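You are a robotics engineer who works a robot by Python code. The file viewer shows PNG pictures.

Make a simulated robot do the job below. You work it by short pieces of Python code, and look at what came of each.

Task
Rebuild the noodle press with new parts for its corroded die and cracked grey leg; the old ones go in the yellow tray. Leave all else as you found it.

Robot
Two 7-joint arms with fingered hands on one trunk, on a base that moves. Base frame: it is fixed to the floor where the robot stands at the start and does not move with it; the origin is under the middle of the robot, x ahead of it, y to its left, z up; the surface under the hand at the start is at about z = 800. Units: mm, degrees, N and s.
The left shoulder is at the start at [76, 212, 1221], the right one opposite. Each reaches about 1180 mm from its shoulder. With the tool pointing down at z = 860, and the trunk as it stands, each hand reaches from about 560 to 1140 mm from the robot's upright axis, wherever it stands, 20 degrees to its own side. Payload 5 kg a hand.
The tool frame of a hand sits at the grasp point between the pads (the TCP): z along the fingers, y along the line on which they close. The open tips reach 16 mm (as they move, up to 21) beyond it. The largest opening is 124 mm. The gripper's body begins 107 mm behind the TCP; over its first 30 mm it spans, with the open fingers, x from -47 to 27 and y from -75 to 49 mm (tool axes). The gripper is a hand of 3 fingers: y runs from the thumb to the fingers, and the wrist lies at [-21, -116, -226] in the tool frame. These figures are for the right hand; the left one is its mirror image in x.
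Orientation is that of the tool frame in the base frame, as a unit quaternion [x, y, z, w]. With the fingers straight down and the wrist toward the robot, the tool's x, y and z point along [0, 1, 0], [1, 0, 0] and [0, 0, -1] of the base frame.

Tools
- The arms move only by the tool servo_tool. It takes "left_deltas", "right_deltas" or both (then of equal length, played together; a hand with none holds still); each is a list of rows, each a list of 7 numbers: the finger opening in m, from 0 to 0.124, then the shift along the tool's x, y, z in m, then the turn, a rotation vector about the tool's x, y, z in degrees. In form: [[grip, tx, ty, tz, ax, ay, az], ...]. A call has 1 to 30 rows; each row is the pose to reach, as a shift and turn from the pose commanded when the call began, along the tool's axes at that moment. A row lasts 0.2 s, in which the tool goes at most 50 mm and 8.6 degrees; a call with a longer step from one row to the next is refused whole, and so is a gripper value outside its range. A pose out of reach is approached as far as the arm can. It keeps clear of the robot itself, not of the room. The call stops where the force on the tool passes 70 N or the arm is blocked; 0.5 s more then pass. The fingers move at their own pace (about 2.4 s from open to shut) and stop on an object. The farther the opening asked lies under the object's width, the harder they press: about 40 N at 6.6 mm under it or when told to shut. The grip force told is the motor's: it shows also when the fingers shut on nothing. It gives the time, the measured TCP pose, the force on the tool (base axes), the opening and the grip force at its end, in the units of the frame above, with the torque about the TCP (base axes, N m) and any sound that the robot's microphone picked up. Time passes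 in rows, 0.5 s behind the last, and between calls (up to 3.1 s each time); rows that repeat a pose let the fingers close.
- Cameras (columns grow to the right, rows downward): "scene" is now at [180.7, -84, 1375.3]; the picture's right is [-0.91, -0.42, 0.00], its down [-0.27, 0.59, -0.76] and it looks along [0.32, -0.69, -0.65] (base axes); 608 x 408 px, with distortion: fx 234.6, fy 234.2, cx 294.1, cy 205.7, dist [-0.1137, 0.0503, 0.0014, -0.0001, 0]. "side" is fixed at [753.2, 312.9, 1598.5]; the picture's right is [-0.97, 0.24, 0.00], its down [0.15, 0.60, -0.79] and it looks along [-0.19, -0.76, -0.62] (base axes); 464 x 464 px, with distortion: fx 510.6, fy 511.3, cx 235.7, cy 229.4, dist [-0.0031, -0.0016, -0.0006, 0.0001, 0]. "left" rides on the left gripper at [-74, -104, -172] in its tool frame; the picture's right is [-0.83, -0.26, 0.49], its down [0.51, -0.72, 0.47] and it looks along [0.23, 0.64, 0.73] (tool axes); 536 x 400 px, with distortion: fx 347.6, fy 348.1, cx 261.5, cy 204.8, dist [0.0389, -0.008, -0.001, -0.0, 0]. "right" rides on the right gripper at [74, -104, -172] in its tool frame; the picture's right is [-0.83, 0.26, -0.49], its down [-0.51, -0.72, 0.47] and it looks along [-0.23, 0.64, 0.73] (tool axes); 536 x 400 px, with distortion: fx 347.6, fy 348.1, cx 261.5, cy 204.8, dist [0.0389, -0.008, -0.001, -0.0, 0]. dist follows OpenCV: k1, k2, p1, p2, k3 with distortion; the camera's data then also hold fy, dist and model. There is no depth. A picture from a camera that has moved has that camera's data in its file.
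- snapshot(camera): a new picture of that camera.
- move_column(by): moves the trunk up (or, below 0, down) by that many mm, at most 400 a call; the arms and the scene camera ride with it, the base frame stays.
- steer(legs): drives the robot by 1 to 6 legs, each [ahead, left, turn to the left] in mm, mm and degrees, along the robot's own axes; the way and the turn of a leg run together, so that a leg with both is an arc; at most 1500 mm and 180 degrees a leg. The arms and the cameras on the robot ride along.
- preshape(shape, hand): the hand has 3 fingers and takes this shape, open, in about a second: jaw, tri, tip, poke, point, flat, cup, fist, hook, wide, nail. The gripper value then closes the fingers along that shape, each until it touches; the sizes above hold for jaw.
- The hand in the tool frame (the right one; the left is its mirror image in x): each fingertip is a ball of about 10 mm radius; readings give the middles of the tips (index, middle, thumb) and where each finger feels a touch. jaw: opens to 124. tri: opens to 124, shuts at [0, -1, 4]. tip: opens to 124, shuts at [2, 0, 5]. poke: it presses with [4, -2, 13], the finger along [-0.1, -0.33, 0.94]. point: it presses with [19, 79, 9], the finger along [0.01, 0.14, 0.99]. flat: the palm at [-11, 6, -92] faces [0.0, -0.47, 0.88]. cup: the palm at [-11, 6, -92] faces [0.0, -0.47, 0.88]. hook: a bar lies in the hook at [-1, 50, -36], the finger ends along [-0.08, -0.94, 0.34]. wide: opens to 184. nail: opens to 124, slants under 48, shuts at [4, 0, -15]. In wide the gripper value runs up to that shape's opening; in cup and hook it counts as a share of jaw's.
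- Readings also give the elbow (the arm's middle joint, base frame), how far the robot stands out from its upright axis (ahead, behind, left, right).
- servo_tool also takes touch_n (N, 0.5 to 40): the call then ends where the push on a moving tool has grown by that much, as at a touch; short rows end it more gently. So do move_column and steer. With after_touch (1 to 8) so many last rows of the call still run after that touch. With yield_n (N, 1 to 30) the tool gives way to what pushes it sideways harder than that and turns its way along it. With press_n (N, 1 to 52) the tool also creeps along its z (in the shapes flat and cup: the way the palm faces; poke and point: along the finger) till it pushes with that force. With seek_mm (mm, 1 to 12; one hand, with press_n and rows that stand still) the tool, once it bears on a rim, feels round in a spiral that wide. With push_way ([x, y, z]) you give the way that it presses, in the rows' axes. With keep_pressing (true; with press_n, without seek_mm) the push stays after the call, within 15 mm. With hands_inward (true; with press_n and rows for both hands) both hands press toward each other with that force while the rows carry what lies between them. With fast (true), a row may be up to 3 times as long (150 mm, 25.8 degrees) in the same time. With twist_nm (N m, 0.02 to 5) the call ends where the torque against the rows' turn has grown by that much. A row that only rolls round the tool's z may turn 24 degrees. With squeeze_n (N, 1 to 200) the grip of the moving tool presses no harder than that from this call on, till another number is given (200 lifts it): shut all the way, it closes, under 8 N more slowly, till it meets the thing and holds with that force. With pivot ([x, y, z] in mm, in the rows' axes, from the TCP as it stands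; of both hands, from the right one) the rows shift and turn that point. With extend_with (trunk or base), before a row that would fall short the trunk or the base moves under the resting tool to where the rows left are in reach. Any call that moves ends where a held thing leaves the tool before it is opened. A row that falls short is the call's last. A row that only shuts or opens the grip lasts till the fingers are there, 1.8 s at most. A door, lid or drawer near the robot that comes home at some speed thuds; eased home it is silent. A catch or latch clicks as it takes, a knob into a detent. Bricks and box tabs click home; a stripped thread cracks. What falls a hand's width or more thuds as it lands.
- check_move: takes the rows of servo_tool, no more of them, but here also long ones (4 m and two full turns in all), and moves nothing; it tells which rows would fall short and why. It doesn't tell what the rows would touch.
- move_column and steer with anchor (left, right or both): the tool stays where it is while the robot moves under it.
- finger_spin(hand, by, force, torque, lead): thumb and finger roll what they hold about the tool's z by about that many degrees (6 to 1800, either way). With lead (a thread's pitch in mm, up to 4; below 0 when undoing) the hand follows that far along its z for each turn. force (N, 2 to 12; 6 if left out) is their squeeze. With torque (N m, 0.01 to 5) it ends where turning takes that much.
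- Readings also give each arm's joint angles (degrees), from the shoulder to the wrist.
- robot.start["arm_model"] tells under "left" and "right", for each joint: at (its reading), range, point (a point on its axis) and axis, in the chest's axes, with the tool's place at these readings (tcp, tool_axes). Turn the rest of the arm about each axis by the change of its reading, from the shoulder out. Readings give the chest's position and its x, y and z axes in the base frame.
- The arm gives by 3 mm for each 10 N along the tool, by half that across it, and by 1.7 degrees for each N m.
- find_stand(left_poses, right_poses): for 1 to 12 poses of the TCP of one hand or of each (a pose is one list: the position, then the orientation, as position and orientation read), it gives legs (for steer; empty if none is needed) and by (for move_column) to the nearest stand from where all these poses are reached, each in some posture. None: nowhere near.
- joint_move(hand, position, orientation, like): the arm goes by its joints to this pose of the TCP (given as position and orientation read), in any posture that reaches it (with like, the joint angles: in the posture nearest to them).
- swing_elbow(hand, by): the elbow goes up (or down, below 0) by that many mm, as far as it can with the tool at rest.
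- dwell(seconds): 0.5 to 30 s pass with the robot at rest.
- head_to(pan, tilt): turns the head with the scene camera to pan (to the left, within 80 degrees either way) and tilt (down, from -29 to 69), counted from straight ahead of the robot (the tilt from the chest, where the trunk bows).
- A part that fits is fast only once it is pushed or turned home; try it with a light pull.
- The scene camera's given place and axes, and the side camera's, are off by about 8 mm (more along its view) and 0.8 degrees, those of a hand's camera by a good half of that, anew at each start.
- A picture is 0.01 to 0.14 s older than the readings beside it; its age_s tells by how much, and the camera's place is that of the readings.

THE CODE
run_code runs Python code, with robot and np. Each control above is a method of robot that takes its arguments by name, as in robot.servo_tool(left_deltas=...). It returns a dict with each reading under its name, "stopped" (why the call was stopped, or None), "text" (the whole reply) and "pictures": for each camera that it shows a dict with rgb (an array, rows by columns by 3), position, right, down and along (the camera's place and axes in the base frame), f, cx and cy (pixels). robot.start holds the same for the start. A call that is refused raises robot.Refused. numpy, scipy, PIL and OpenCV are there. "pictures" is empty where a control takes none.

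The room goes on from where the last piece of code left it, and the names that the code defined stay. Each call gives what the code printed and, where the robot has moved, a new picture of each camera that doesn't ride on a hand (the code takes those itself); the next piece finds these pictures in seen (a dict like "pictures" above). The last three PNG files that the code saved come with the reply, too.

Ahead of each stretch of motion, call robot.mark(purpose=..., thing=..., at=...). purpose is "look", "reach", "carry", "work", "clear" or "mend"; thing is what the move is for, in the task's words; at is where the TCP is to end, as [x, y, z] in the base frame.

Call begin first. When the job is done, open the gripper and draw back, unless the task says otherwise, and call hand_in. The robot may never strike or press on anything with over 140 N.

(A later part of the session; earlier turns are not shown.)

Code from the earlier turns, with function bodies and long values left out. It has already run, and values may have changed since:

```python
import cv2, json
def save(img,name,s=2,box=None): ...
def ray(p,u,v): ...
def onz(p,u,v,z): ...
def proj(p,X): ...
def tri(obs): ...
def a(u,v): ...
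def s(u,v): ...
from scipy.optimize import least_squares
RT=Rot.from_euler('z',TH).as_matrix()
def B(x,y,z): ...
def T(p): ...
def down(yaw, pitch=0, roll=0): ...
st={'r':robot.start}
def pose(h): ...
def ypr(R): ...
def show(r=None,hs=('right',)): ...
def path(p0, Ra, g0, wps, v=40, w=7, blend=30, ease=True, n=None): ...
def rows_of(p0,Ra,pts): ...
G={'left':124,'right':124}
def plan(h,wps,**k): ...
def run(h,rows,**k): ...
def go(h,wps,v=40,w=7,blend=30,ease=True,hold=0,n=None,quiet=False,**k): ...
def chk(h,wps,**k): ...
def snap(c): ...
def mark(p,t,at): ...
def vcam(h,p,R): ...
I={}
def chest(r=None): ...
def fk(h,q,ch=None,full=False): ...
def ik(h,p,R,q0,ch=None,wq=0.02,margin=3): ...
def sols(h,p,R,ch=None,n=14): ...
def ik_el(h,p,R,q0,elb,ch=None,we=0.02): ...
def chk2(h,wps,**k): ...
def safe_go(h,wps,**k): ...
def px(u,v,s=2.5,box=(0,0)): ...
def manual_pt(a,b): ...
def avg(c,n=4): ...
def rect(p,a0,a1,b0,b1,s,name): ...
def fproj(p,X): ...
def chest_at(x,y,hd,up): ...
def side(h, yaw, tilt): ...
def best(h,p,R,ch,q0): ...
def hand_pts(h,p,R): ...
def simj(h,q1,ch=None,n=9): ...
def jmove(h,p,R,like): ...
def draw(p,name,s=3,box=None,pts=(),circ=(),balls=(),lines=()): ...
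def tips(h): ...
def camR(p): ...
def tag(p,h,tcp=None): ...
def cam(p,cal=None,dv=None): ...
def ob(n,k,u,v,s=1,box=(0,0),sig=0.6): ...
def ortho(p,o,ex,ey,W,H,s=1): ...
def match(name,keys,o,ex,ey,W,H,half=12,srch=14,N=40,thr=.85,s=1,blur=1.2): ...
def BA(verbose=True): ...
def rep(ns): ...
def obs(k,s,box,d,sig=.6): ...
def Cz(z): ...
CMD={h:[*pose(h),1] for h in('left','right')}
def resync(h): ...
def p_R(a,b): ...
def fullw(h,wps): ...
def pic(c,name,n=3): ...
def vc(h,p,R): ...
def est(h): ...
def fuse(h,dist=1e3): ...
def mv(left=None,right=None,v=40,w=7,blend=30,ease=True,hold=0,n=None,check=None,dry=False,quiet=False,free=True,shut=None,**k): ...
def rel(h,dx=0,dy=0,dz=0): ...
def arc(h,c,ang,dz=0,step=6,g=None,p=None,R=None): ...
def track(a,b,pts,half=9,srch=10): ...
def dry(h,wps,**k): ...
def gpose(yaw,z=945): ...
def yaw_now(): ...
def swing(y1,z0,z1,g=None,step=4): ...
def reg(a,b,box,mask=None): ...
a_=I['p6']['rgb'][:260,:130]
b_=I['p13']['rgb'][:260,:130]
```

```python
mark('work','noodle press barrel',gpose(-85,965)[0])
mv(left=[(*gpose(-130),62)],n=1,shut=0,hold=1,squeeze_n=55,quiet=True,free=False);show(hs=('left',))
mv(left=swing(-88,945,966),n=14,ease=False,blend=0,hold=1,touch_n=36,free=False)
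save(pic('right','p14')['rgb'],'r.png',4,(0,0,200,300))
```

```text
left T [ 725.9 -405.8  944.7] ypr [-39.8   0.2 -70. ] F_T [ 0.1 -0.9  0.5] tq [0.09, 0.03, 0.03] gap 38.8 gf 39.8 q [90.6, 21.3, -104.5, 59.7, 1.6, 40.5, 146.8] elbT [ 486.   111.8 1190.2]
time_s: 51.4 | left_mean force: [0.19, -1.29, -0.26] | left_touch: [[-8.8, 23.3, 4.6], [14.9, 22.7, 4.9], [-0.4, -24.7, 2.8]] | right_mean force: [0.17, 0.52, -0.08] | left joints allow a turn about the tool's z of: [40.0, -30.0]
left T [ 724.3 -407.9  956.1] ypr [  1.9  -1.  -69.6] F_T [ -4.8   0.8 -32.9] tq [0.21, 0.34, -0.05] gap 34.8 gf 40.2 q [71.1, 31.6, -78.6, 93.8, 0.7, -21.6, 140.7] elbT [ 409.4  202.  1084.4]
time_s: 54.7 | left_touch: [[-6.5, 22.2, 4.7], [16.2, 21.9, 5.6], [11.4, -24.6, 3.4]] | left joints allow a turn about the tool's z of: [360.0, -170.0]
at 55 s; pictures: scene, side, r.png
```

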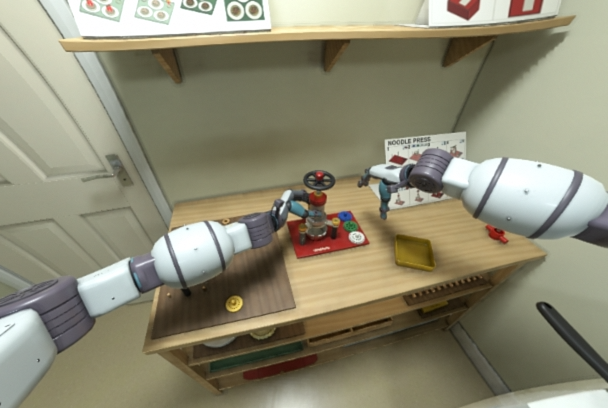

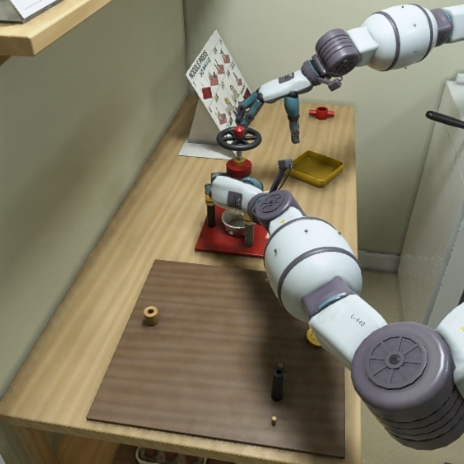

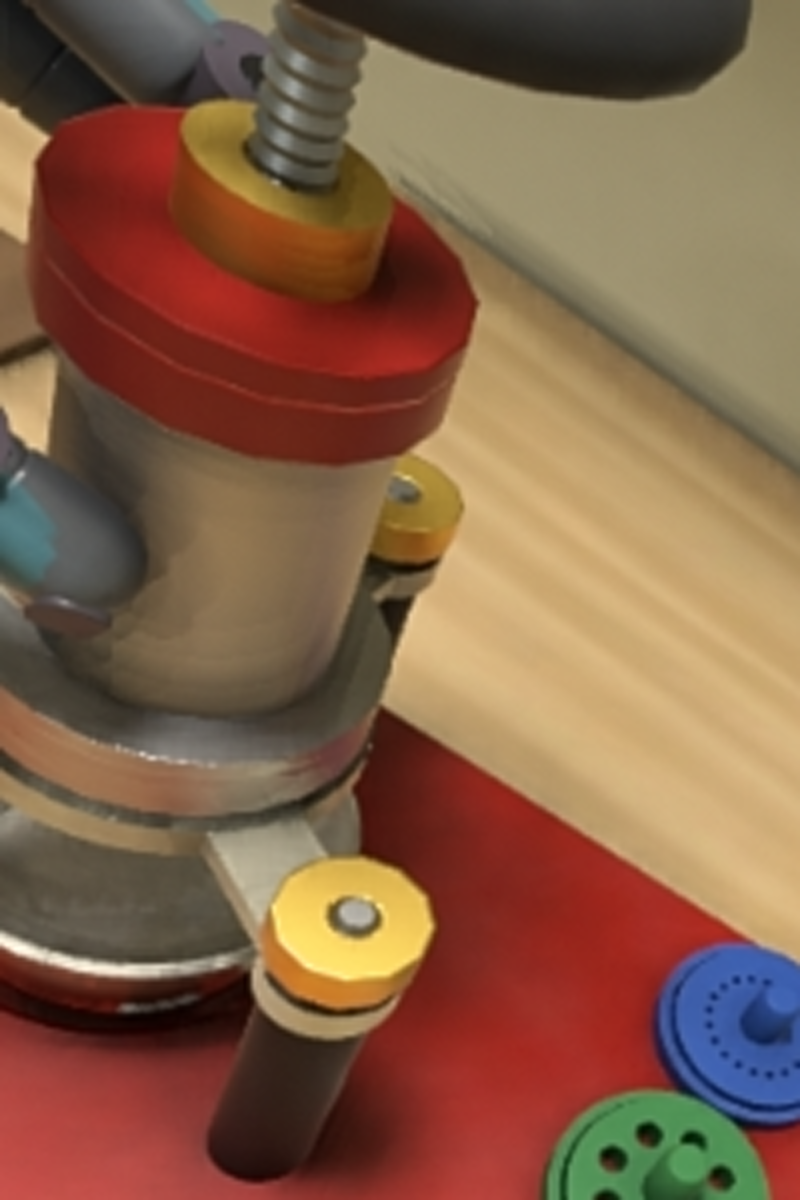

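```python
from scipy.ndimage import map_coordinates, gaussian_filter
def reg(a,b,box,ch=lambda im:im[...,0]-im[...,1]):
    A=gaussian_filter(ch(I[a]['rgb'].astype(float)),1.0);Bm=gaussian_filter(ch(I[b]['rgb'].astype(float)),1.0)
    yy,xx=np.mgrid[box[1]:box[3],box[0]:box[2]].astype(float);Aw=A[box[1]:box[3],box[0]:box[2]]
    f=lambda x:(map_coordinates(Bm,[yy+x[1],xx+x[0]],order=3)*x[2]+x[3]-Aw).ravel()
    return least_squares(f,[0.1,0.1,1,0],loss='soft_l1',f_scale=5,x_scale=[1,1,.1,10]).x[:2]
np.set_printoptions(precision=2)
gb=lambda im:im[...,1]-im[...,2]
for k in('p5','p7','p8','p9','p10','p11','p12','p13','p14'):
    a_=reg('p6',k,(25,92,100,122));b_=reg('p6',k,(42,45,105,82),gb);n_=reg('p6',k,(65,210,115,255),gb);d_=reg('p6',k,(160,228,215,280))
    print(k,'capedge',a_,'brass',b_,'nutR',n_,'die',d_,' rel',a_-n_,b_-n_)
np.set_printoptions(precision=1)
```

```text
p5 capedge [-1.39 -0.3 ] brass [-0.49 -0.09] nutR [-0.43  0.06] die [-0.25 -0.02]  rel [-0.96 -0.35] [-0.06 -0.15]
p7 capedge [0.02 0.  ] brass [-0.18 -0.19] nutR [-0.19 -0.23] die [-0.13 -0.14]  rel [0.21 0.23] [0.01 0.04]
p8 capedge [-0.17  0.57] brass [-0.14  0.46] nutR [-0.27  0.32] die [-0.19  0.25]  rel [0.09 0.25] [0.13 0.14]
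p9 capedge [ 1.59 -0.22] brass [-0.44 -0.88] nutR [-0.14 -0.2 ] die [ 0.17 -0.13]  rel [ 1.73 -0.01] [-0.3  -0.68]
p10 capedge [0.54 0.24] brass [-1.09 -0.23] nutR [-0.78 -0.03] die [-0.38 -0.09]  rel [1.32 0.27] [-0.31 -0.2 ]
p11 capedge [-1.19 -0.4 ] brass [-0.13 -0.2 ] nutR [-10.65   4.47] die [-0.13  0.05]  rel [ 9.46 -4.87] [10.52 -4.67]
p12 capedge [-2.48 -1.05] brass [-1.53 -1.16] nutR [-11.     2.82] die [-0.4 -0.1]  rel [ 8.52 -3.87] [ 9.47 -3.99]
p13 capedge [-0.56  0.55] brass [-0.41  0.87] nutR [-0.31  0.42] die [-0.41  0.17]  rel [-0.25  0.13] [-0.1   0.45]
p14 capedge [-3.53  0.74] brass [-3.    0.45] nutR [-2.57  1.56] die [-1.22  1.02]  rel [-0.96 -0.82] [-0.42 -1.11]
at 55 s; pictures: none, as the robot has not moved
```

```python
turned=112
mark('work','noodle press barrel',gpose(-15,955)[0])
mv(left=swing(-76,966,955)+[(*gpose(y,955),None) for y in np.arange(-72,-14,4)],n=16,ease=False,blend=0,hold=2,twist_nm=0.6,free=False)
save(pic('right','p15')['rgb'],'r.png',4,(0,0,200,300))
np.set_printoptions(precision=2)
k='p15';print(reg('p6',k,(42,45,105,82),gb),reg('p6',k,(160,228,215,280)),reg('p6',k,(96,112,120,135),gb))
np.set_printoptions(precision=1)
```

```text
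left T [ 720.6 -407.   955.7] ypr [ 73.9  -0.2 -70.1] F_T [-1.9  3.6 -7.2] tq [-0.12, 0.16, -0.05] gap 34.9 gf 39.8 q [54.0, -0.5, -63.1, 84.2, -42.5, -98.0, 158.3] elbT [327.6 -42.3 954.3]
time_s: 58.5 | left_mean force: [-0.51, 3.98, -6.37] | left_touch: [[-9.1, 21.6, 4.1], [15.9, 23.4, 4.8], [8.9, -25.0, 2.8]] | right_mean force: [-0.31, 0.02, 0.42] | left joints allow a turn about the tool's z of: [230.0, -60.0]
[0.99 0.41] [0.   0.57] [0.2  0.84]
at 59 s; pictures: scene, side, r.png
```

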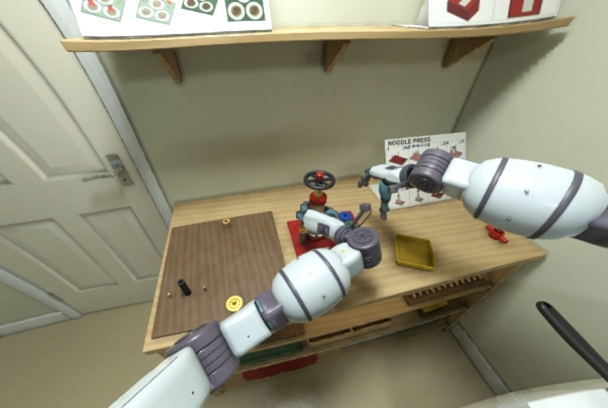

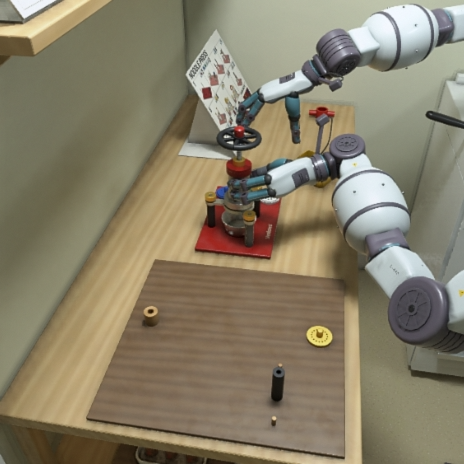

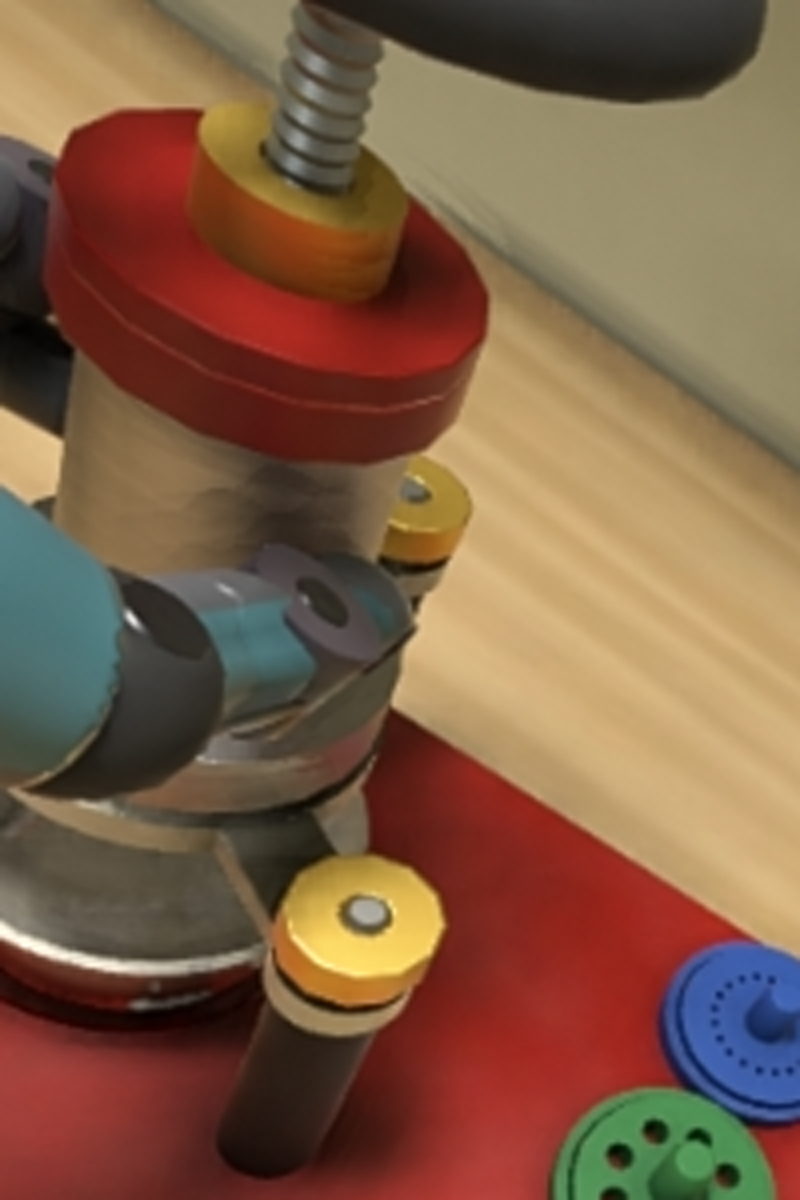

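```python
turned=184
mark('work','noodle press barrel',gpose(-125)[0])
mv(left=[(rel('left',dz=-3),None,72)],n=1,hold=2,free=False,quiet=True); resync('left')
mv(left=swing(-125,951,945,72),w=8.2,blend=0)
pic('right','p16',6)
np.set_printoptions(precision=2)
gr=lambda im:im.mean(-1)
for k in('p5','p13','p16'):
    print(k,'brass',reg('p6',k,(42,45,105,82),gb),'capedge',reg('p6',k,(25,92,100,122)),'nutR',reg('p6',k,(65,210,115,255),gb),'die',reg('p6',k,(160,228,215,280)),'spindle',reg('p6',k,(66,12,90,48),gr))
print('13->16','brass',reg('p13','p16',(42,45,105,82),gb),'flange',reg('p13','p16',(5,150,85,200),gr),'nutR',reg('p13','p16',(65,210,115,255),gb))
np.set_printoptions(precision=1)
save(np.hstack([I[k]['rgb'][150:260,:110] for k in('p5','p13','p16')]),'r.png',4.5)
```

```text
left T [ 726.2 -405.2  945.3] ypr [-35.    0.  -70.1] F_T [0.2 0.1 0.4] tq [0.02, 0.02, -0.02] gap 72.7 gf 0.0 q [90.2, 23.9, -103.4, 65.2, 2.8, 33.1, 146.4] elbT [ 482.6  134.  1189. ]
time_s: 64.3 | left joints allow a turn about the tool's z of: [50.0, -30.0]
p5 brass [-0.49 -0.09] capedge [-1.39 -0.3 ] nutR [-0.43  0.06] die [-0.25 -0.02] spindle [-0.48 -0.17]
p13 brass [-0.41  0.87] capedge [-0.56  0.55] nutR [-0.31  0.42] die [-0.41  0.17] spindle [0.12 1.06]
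p16 brass [0.   0.15] capedge [-0.77 -0.16] nutR [-0.28  0.53] die [-0.41  0.28] spindle [0.43 0.36]
13->16 brass [ 0.35 -0.67] flange [ 0.3  -0.24] nutR [0.03 0.11]
at 64 s; pictures: scene, side, r.png
```

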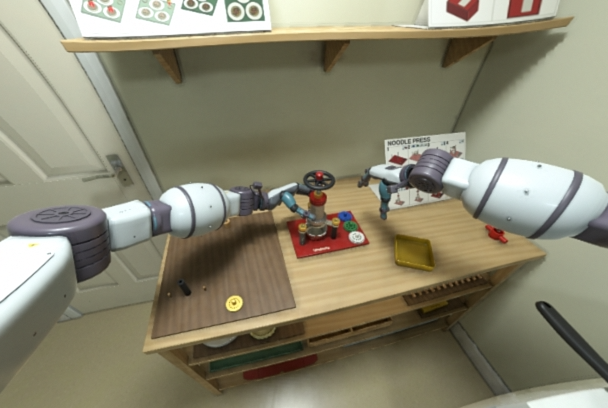

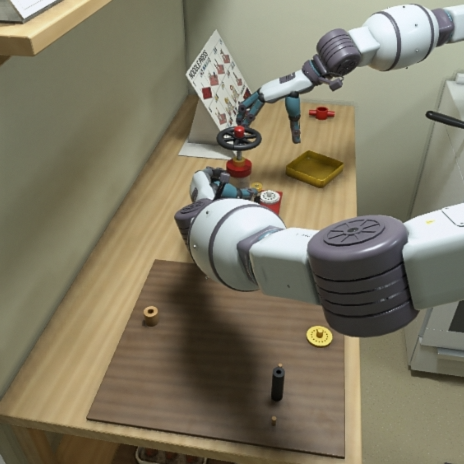

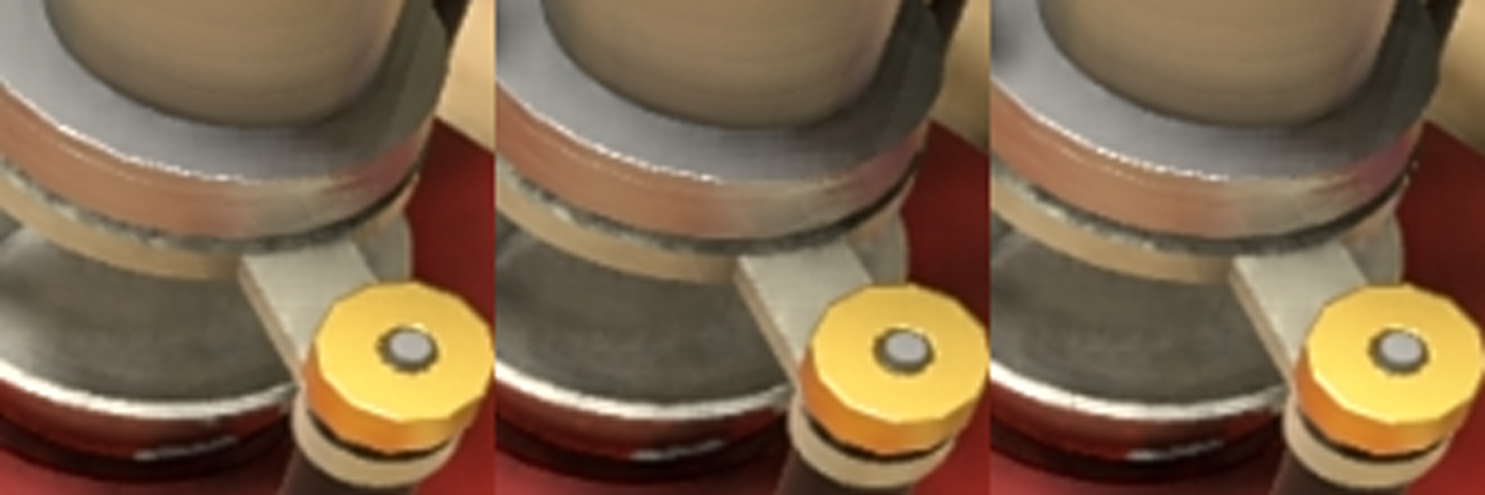

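```python
def stroke(y1,z0,z1,sq=30,**k):
    global turned
    y0=yaw_now()
    wp=swing(y1,z0,z1,0);N=int(np.ceil(abs(y1-y0)/8.2))+2
    p0,Ra=CMD['left'][:2]
    first=rows_of(p0,Ra,[(*gpose(y0,z0),60)]);first+=[[0.0]+first[0][1:]]
    pts=path(*gpose(y0,z0),0,wp,w=8.2,blend=0,n=N)
    rows=first+rows_of(p0,Ra,pts);rows+=[rows[-1]]*2
    r=robot.servo_tool(left_deltas=[[float(x) for x in q] for q in rows],squeeze_n=sq,**k);st['r']=r;G['left']=0
    if r['stopped'] or 'out of reach' in r['text']: resync('left')
    else: CMD['left'][0],CMD['left'][1]=wp[-1][0],wp[-1][1]
    turned+=yaw_now()-y0
    print('turned',round(turned),'T',T(r['left_position']),'mean F',r.get('left_mean force'),'tq',r['left_wrist_torque'],'gap',r['left_finger_gap'],r['stopped'],[l for l in r['text'].split('\n') if 'sound' in l or 'reach' in l or 'hear' in l])
    return r
def back(y1,z0,z1=None):
    y0=yaw_now();z1=z0 if z1 is None else z1;p0,Ra=CMD['left'][:2]
    first=rows_of(p0,Ra,[(*gpose(y0,z0),0)]);first+=[[0.066]+first[0][1:]]
    wp=swing(y1,z0,z1,68);N=int(np.ceil(abs(y1-y0)/8.2))+2
    rows=first+rows_of(p0,Ra,path(*gpose(y0,z0),66,wp,w=8.2,blend=0,n=N))
    r=robot.servo_tool(left_deltas=[[float(x) for x in q] for q in rows]);st['r']=r;G['left']=68
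    if r['stopped'] or 'out of reach' in r['text']: resync('left');show(r,('left',))
    else: CMD['left'][0],CMD['left'][1]=wp[-1][0],wp[-1][1];fuse('left')
    return r
def rise(k,ref='p13'):
    n_=reg(ref,k,(65,210,115,255),gb);b_=reg(ref,k,(42,45,105,82),gb)-n_;f_=reg(ref,k,(5,150,85,200),gr)-n_
    print(k,'brass',b_.round(2).tolist(),'flange',f_.round(2).tolist())
mark('work','noodle press barrel',gpose(-8,951)[0])
stroke(-8,945,951,twist_nm=0.8)
pic('right','p17');rise('p17')
```

```text
turned 301 T [ 721.  -406.5  947.7] mean F [0.48, 3.46, -10.8] tq [0.05, 0.14, -0.01] gap 38.9 None []
p17 brass [-1.58, -1.85] flange [-6.21, 1.47]
at 69 s; pictures: scene, side
```

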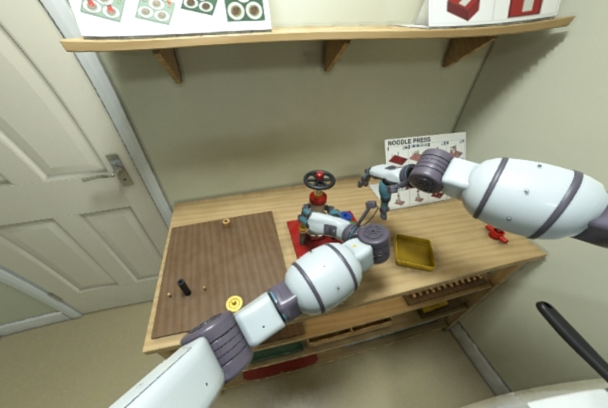

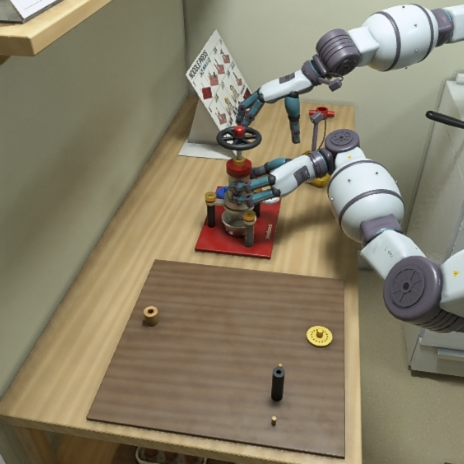

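```python
mark('work','noodle press barrel',gpose(-132)[0])
back(-132,946)
pic('right','p18',6)
for k in('p6','p16','p18'): rise(k)
show(hs=('left',))
save(np.hstack([I[k]['rgb'][150:260,:110] for k in('p13','p16','p18')]),'r.png',4.5)
```

```text
p6 brass [0.03, -0.4] flange [4.47, 0.61]
p16 brass [0.32, -0.78] flange [0.27, -0.36]
p18 brass [0.51, -2.13] flange [0.33, -1.0]
left T [ 725.  -406.9  946.9] ypr [-41.9  -0.3 -70.3] F_T [-0.2 -0.4  0.2] tq [-0.05, 0.02, 0.02] gap 66.9 gf 0.0 q [90.6, 20.3, -104.0, 57.5, -0.2, 43.5, 148.3] elbT [ 488.5  105.2 1189.6]
time_s: 74.8 | left joints allow a turn about the tool's z of: [40.0, -30.0]
at 75 s; pictures: scene, side, r.png
```

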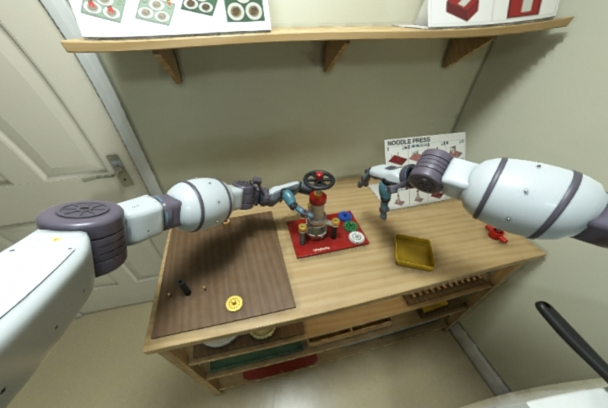

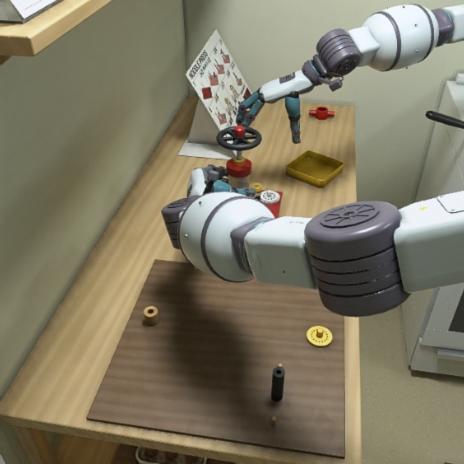

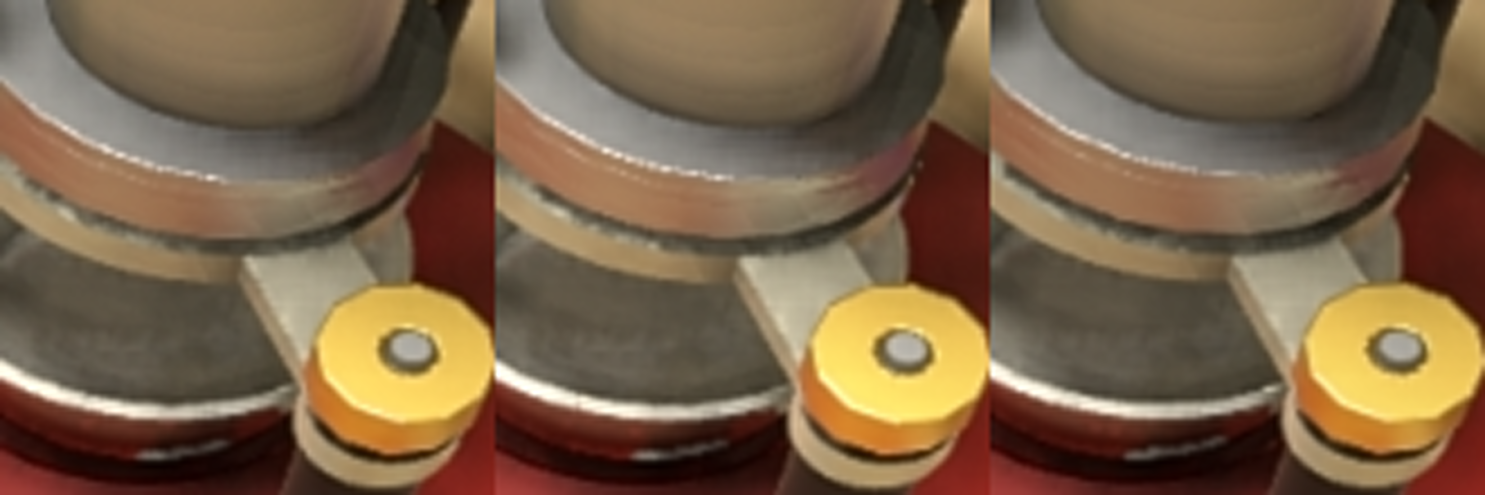

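```python
zb=946.5
for i in range(3):
    mark('work','noodle press barrel',gpose(-10,zb+7.5)[0])
    r=stroke(-10,zb,zb+7.5,twist_nm=0.8)
    if r['stopped'] or abs(r['left_mean force'][2])<9: break
    zb+=1
    mark('work','noodle press barrel',gpose(-132,zb)[0])
    back(-132,zb)
    k=f'p19_{i}';pic('right',k);rise(k)
save(pic('right','p20')['rgb'],'r.png',4,(0,0,200,300))
```

```text
turned 423 T [ 717.7 -406.1  948.1] mean F [-5.7, 4.62, -9.36] tq [0.01, 0.18, -0.08] gap 38.2 None []
p19_0 brass [0.88, -2.48] flange [0.62, -1.45]
turned 545 T [ 718.5 -406.5  949.1] mean F [-3.78, 4.58, -10.07] tq [0.02, 0.15, -0.03] gap 39.3 None []
p19_1 brass [1.12, -3.57] flange [0.81, -1.98]
turned 667 T [ 719.6 -405.2  951.5] mean F [-5.21, 5.02, -10.02] tq [0.02, 0.13, -0.08] gap 39.2 None []
p19_2 brass [1.3, -4.73] flange [0.92, -2.52]
at 107 s; pictures: scene, side, r.png
```

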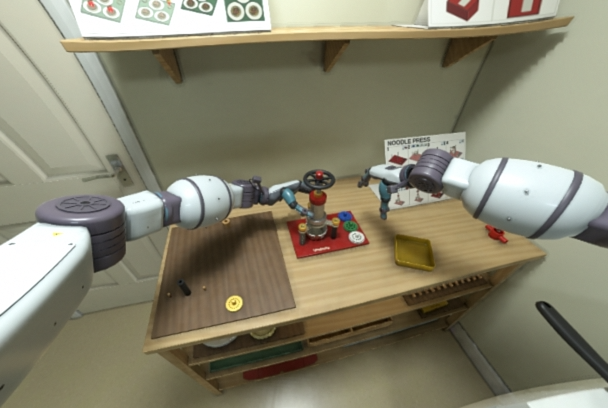

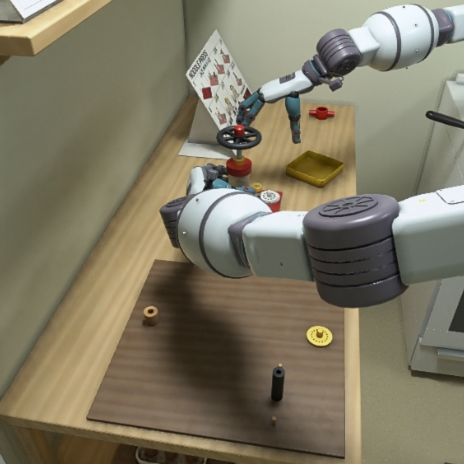

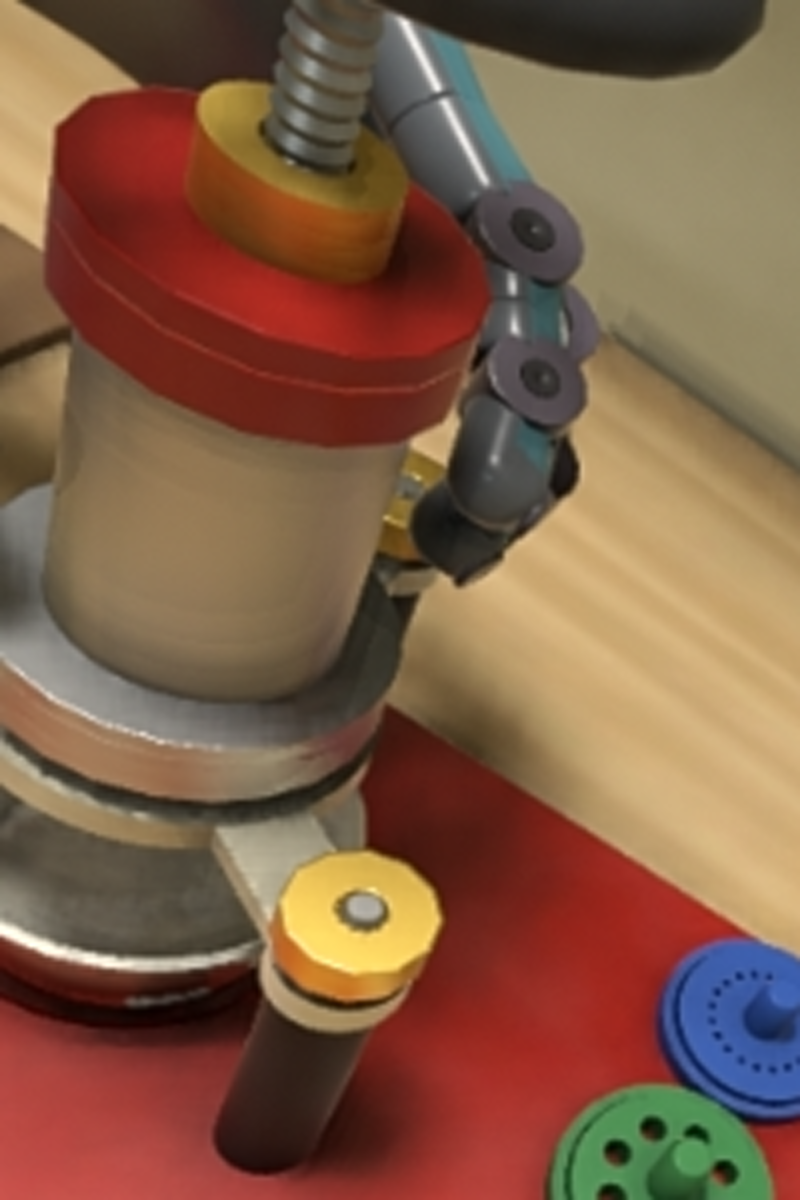

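```python
def gpose(yaw,z=945):
    f=np.clip((yaw+130)/120,0,1)
    return Cz(z)-3.0*B(np.cos(np.radians(yaw)),np.sin(np.radians(yaw)),0)+f*B(-1.3,0.8,0),side('left',yaw,20)
for i in range(3):
    mark('work','noodle press barrel',gpose(-10,zb+7.5)[0])
    r=stroke(-10,zb,zb+7.5,twist_nm=0.8)
    if r['stopped'] or abs(r['left_mean force'][2])<8.5: break
    zb+=.8
    mark('work','noodle press barrel',gpose(-132,zb)[0])
    back(-132,zb)
    k=f'p21_{i}';pic('right',k);rise(k)
save(pic('right','p22')['rgb'],'r.png',4,(0,0,200,300))
```

```text
turned 789 T [ 717.9 -406.8  953.2] mean F [-3.05, 0.23, -14.17] tq [-0.05, 0.13, -0.03] gap 39.3 None []
p21_0 brass [1.53, -5.79] flange [1.04, -3.17]
turned 911 T [ 718.7 -407.1  953.3] mean F [-1.99, 2.62, -11.48] tq [-0.03, 0.11, 0.0] gap 38.6 None []
p21_1 brass [2.02, -6.4] flange [1.41, -3.67]
turned 1033 T [ 719.  -404.9  953.5] mean F [-3.6, 4.16, -10.2] tq [0.04, 0.02, -0.04] gap 37.9 None []
p21_2 brass [2.1, -7.51] flange [1.54, -4.21]
at 139 s; pictures: scene, side, r.png
```

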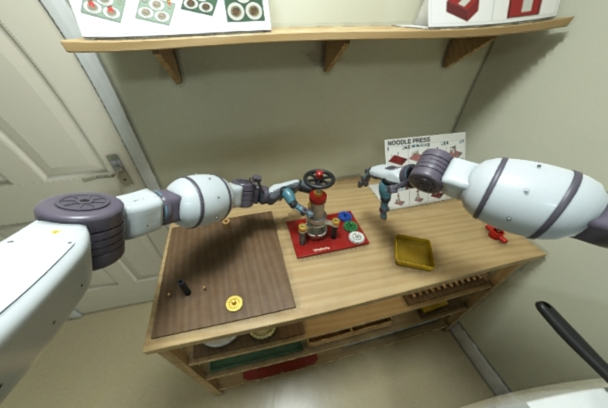

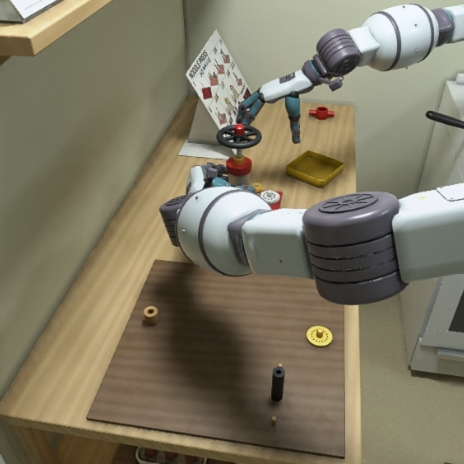

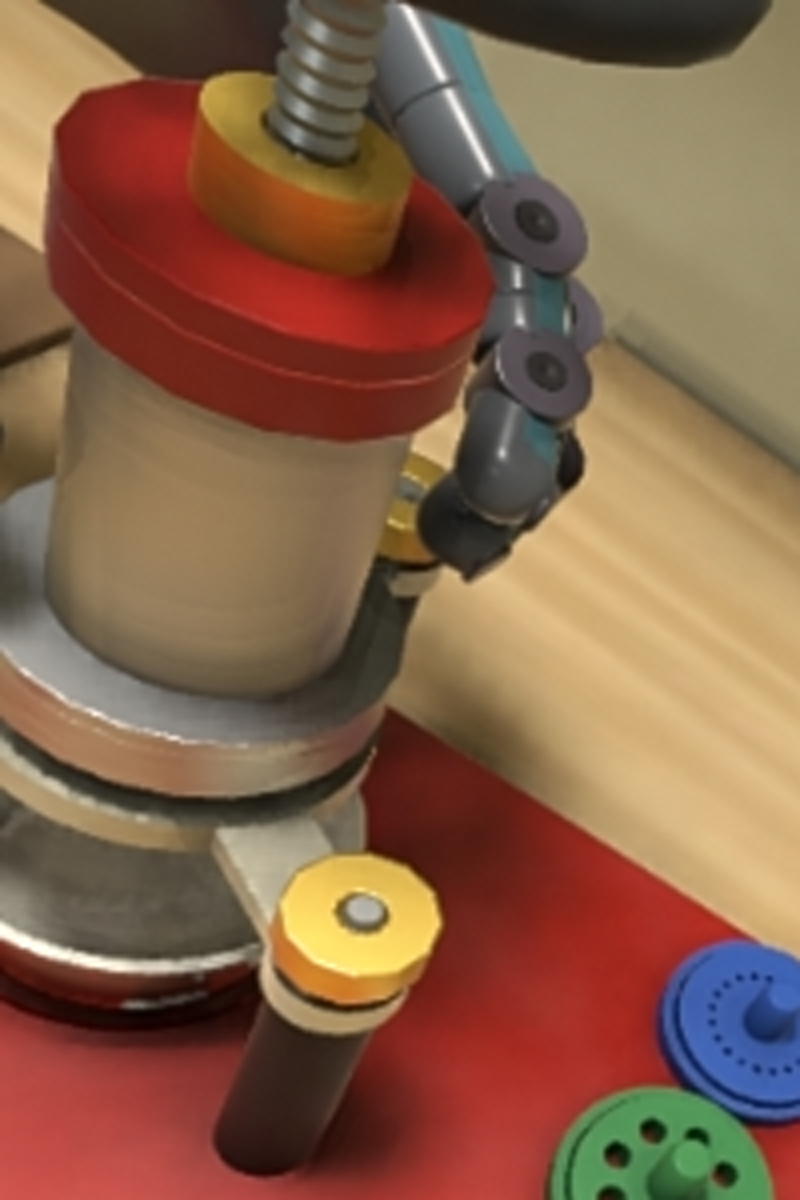

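```python
for i in range(4):
    mark('work','noodle press barrel',gpose(-10,zb+7.5)[0])
    r=stroke(-10,zb,zb+7.5,twist_nm=0.8)
    if r['stopped'] or abs(r['left_mean force'][2])<8.5: break
    zb+=.7
    mark('work','noodle press barrel',gpose(-132,zb)[0])
    back(-132,zb)
    k=f'p23_{i}';pic('right',k);rise(k)
save(pic('right','p24')['rgb'],'r.png',4,(0,0,200,300))
```

```text
turned 1155 T [ 719.9 -407.8  954.4] mean F [1.6, 1.39, -8.31] tq [0.12, -0.08, 0.01] gap 38.2 None []
at 144 s; pictures: scene, side, r.png
```

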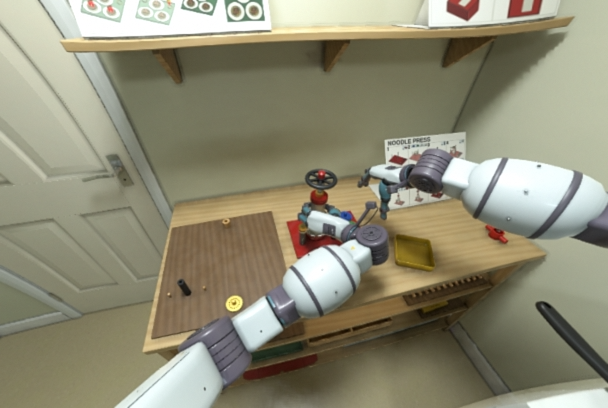

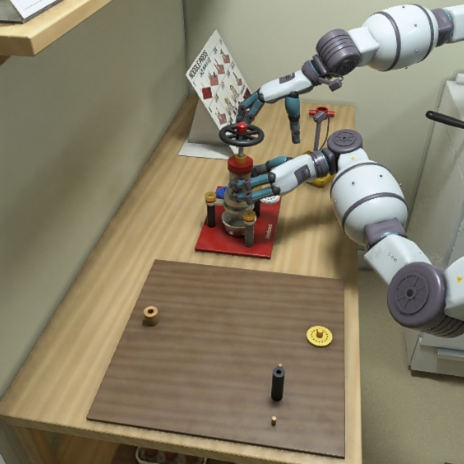

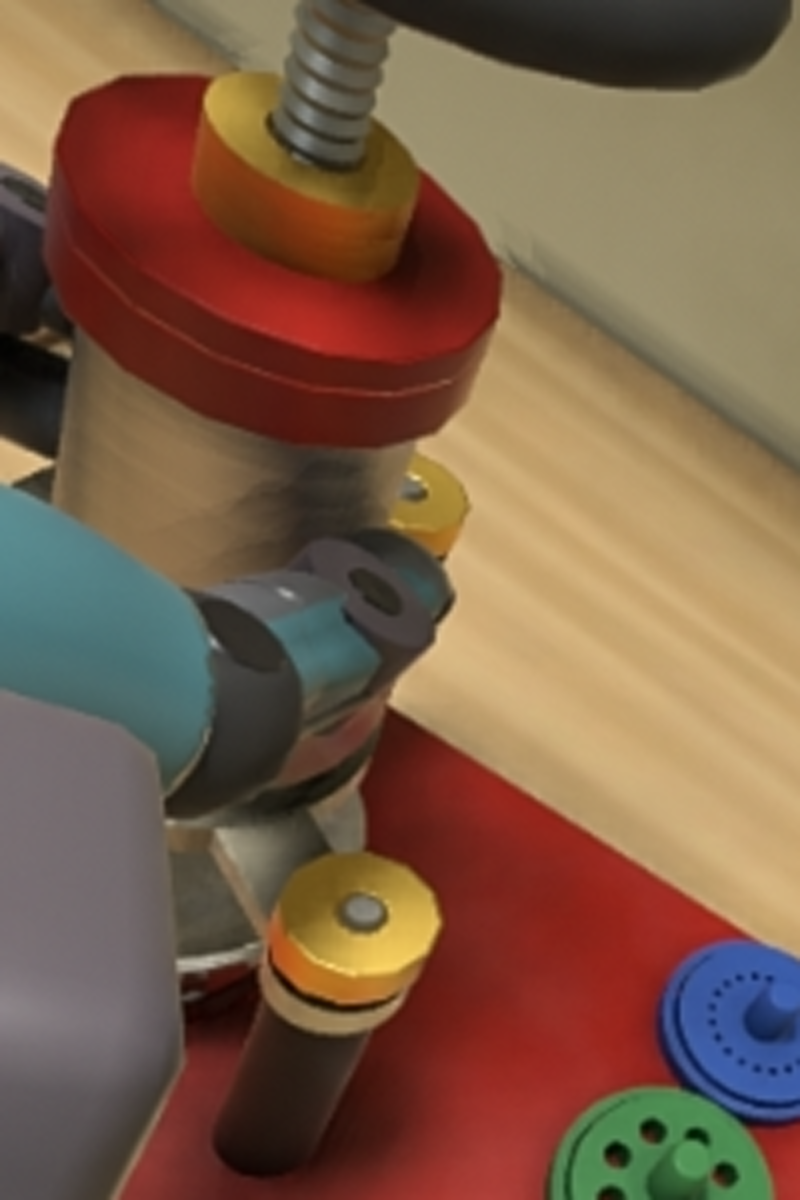

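```python
mark('carry','noodle press barrel',rel('left',dz=8))
mv(left=[(rel('left',dz=9),)],n=6,ease=False,hold=2,touch_n=6,free=False,squeeze_n=45)
save(pic('right','p25')['rgb'],'r.png',4,(0,0,200,300));save(pic('left','l5')['rgb'],'l.png',2)
```

```text
left T [ 718.7 -408.2  966. ] ypr [ 79.9   0.3 -70.1] F_T [ 0.7  0.3 -8.2] tq [0.04, 0.0, 0.0] gap 36.6 gf 40.4 q [59.6, -1.7, -68.7, 80.8, -37.3, -107.0, 163.4] elbT [359.2 -60.3 988.5]
time_s: 146.5 | left_mean force: [-0.04, 0.29, -8.21] | left_touch: [[-7.6, 21.4, 5.5], [16.3, 21.0, 5.2], [0.2, -26.6, 4.4]] | right_mean force: [-0.29, -0.13, -0.17] | left joints allow a turn about the tool's z of: [360.0, -40.0]
at 147 s; pictures: scene, side, r.png, l.png
```

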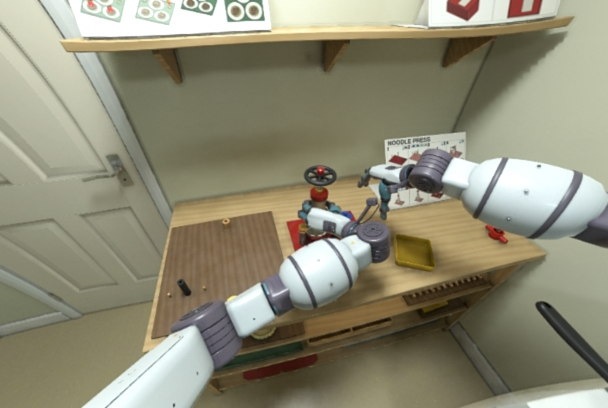

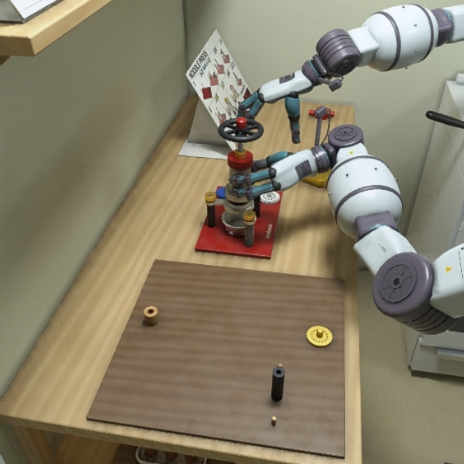

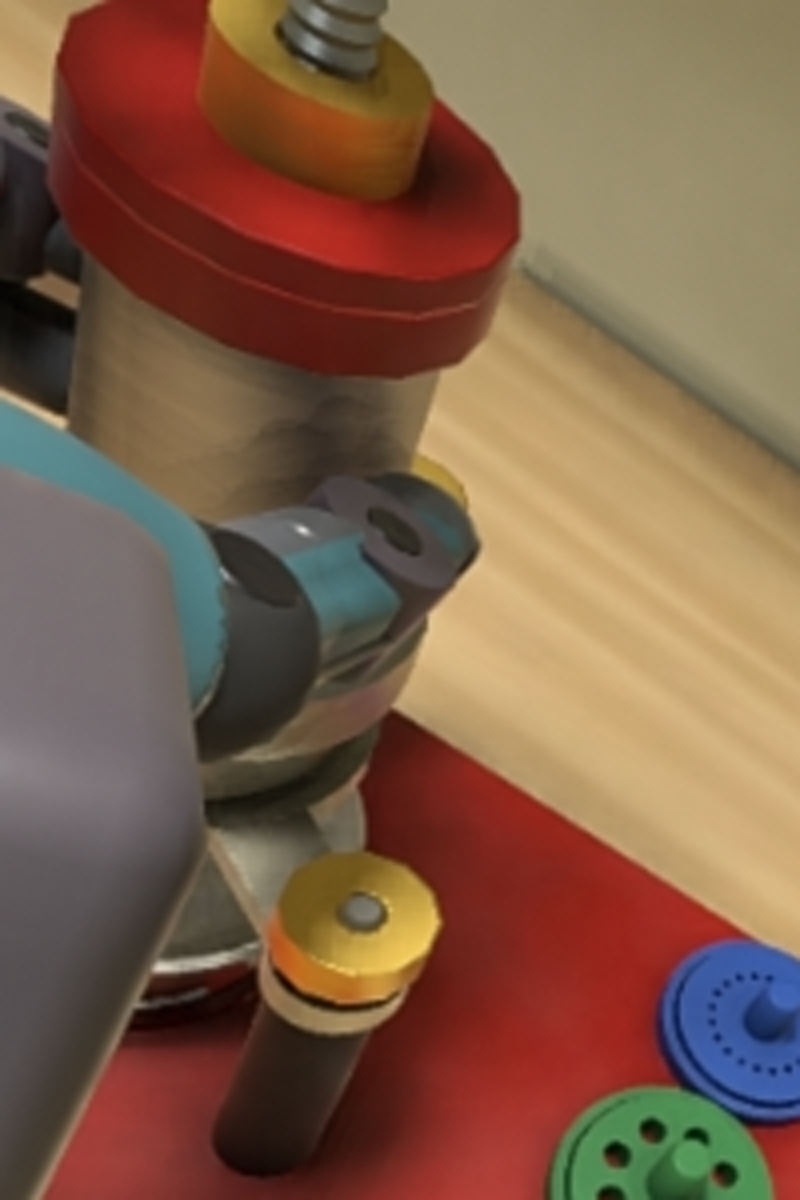

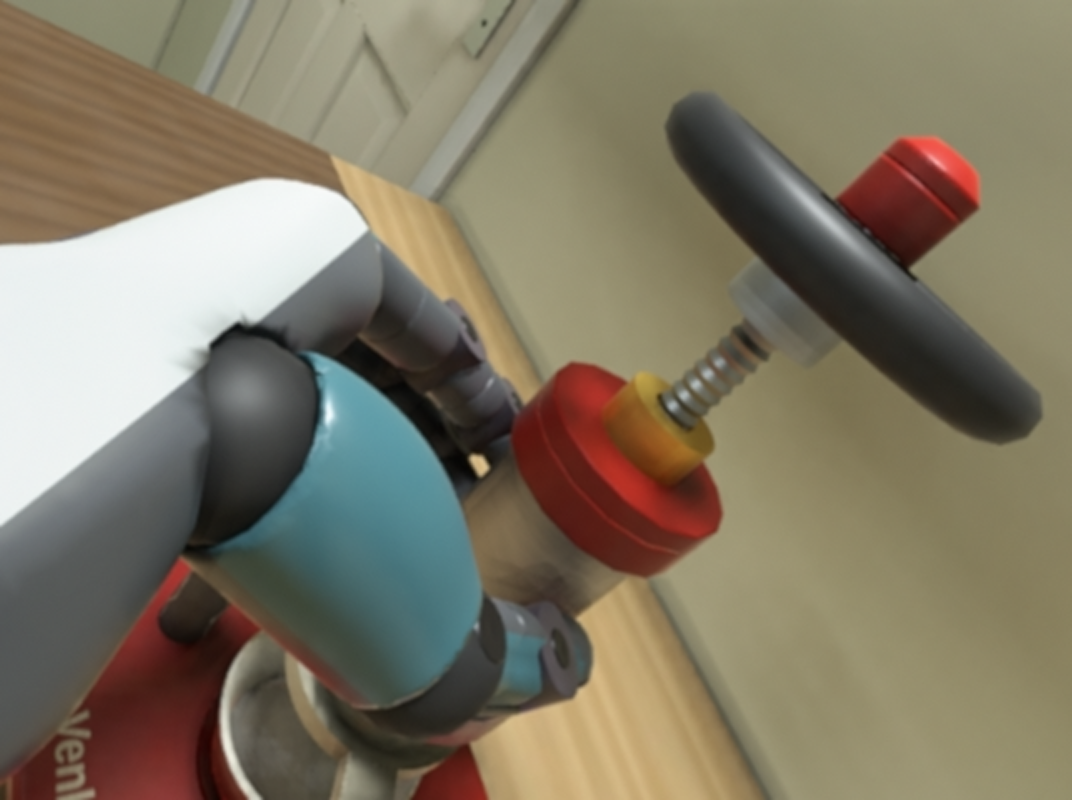

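```python
fuse('left');print(T(CMD['left'][0]),zb)
mark('carry','noodle press barrel',gpose(-70,1000)[0])
ax=CMD['left'][0]+3*B(np.cos(np.radians(-10)),np.sin(np.radians(-10)),0)
a1=arc('left',ax,-6,dz=10);a2=arc('left',ax,-56,dz=28,p=a1[-1][0],R=a1[-1][1])
mv(left=a1+a2,w=5,v=5,blend=0,hold=2)
save(pic('right','p26')['rgb'],'r.png',4,(0,0,200,300))
```

```text
[ 718.7 -408.2  966. ] 951.8999999999999
left T [ 720.4 -406.2 1003.7] ypr [ 18.1   0.3 -70.2] F_T [ 0.2  0.1 -8.8] tq [0.01, -0.01, 0.01] gap 36.1 gf 40.3 q [65.3, 28.5, -70.7, 102.8, -9.1, -45.3, 144.8] elbT [ 390.7  182.7 1046.5]
time_s: 150.0 | left_mean force: [-0.58, -0.31, -8.25] | left_touch: [[-8.0, 20.6, 5.1], [15.1, 21.8, 4.7], [0.1, -27.0, 3.4]] | right_mean force: [-0.48, -0.35, 0.33] | left joints allow a turn about the tool's z of: [40.0, -130.0]
at 150 s; pictures: scene, side, r.png
```

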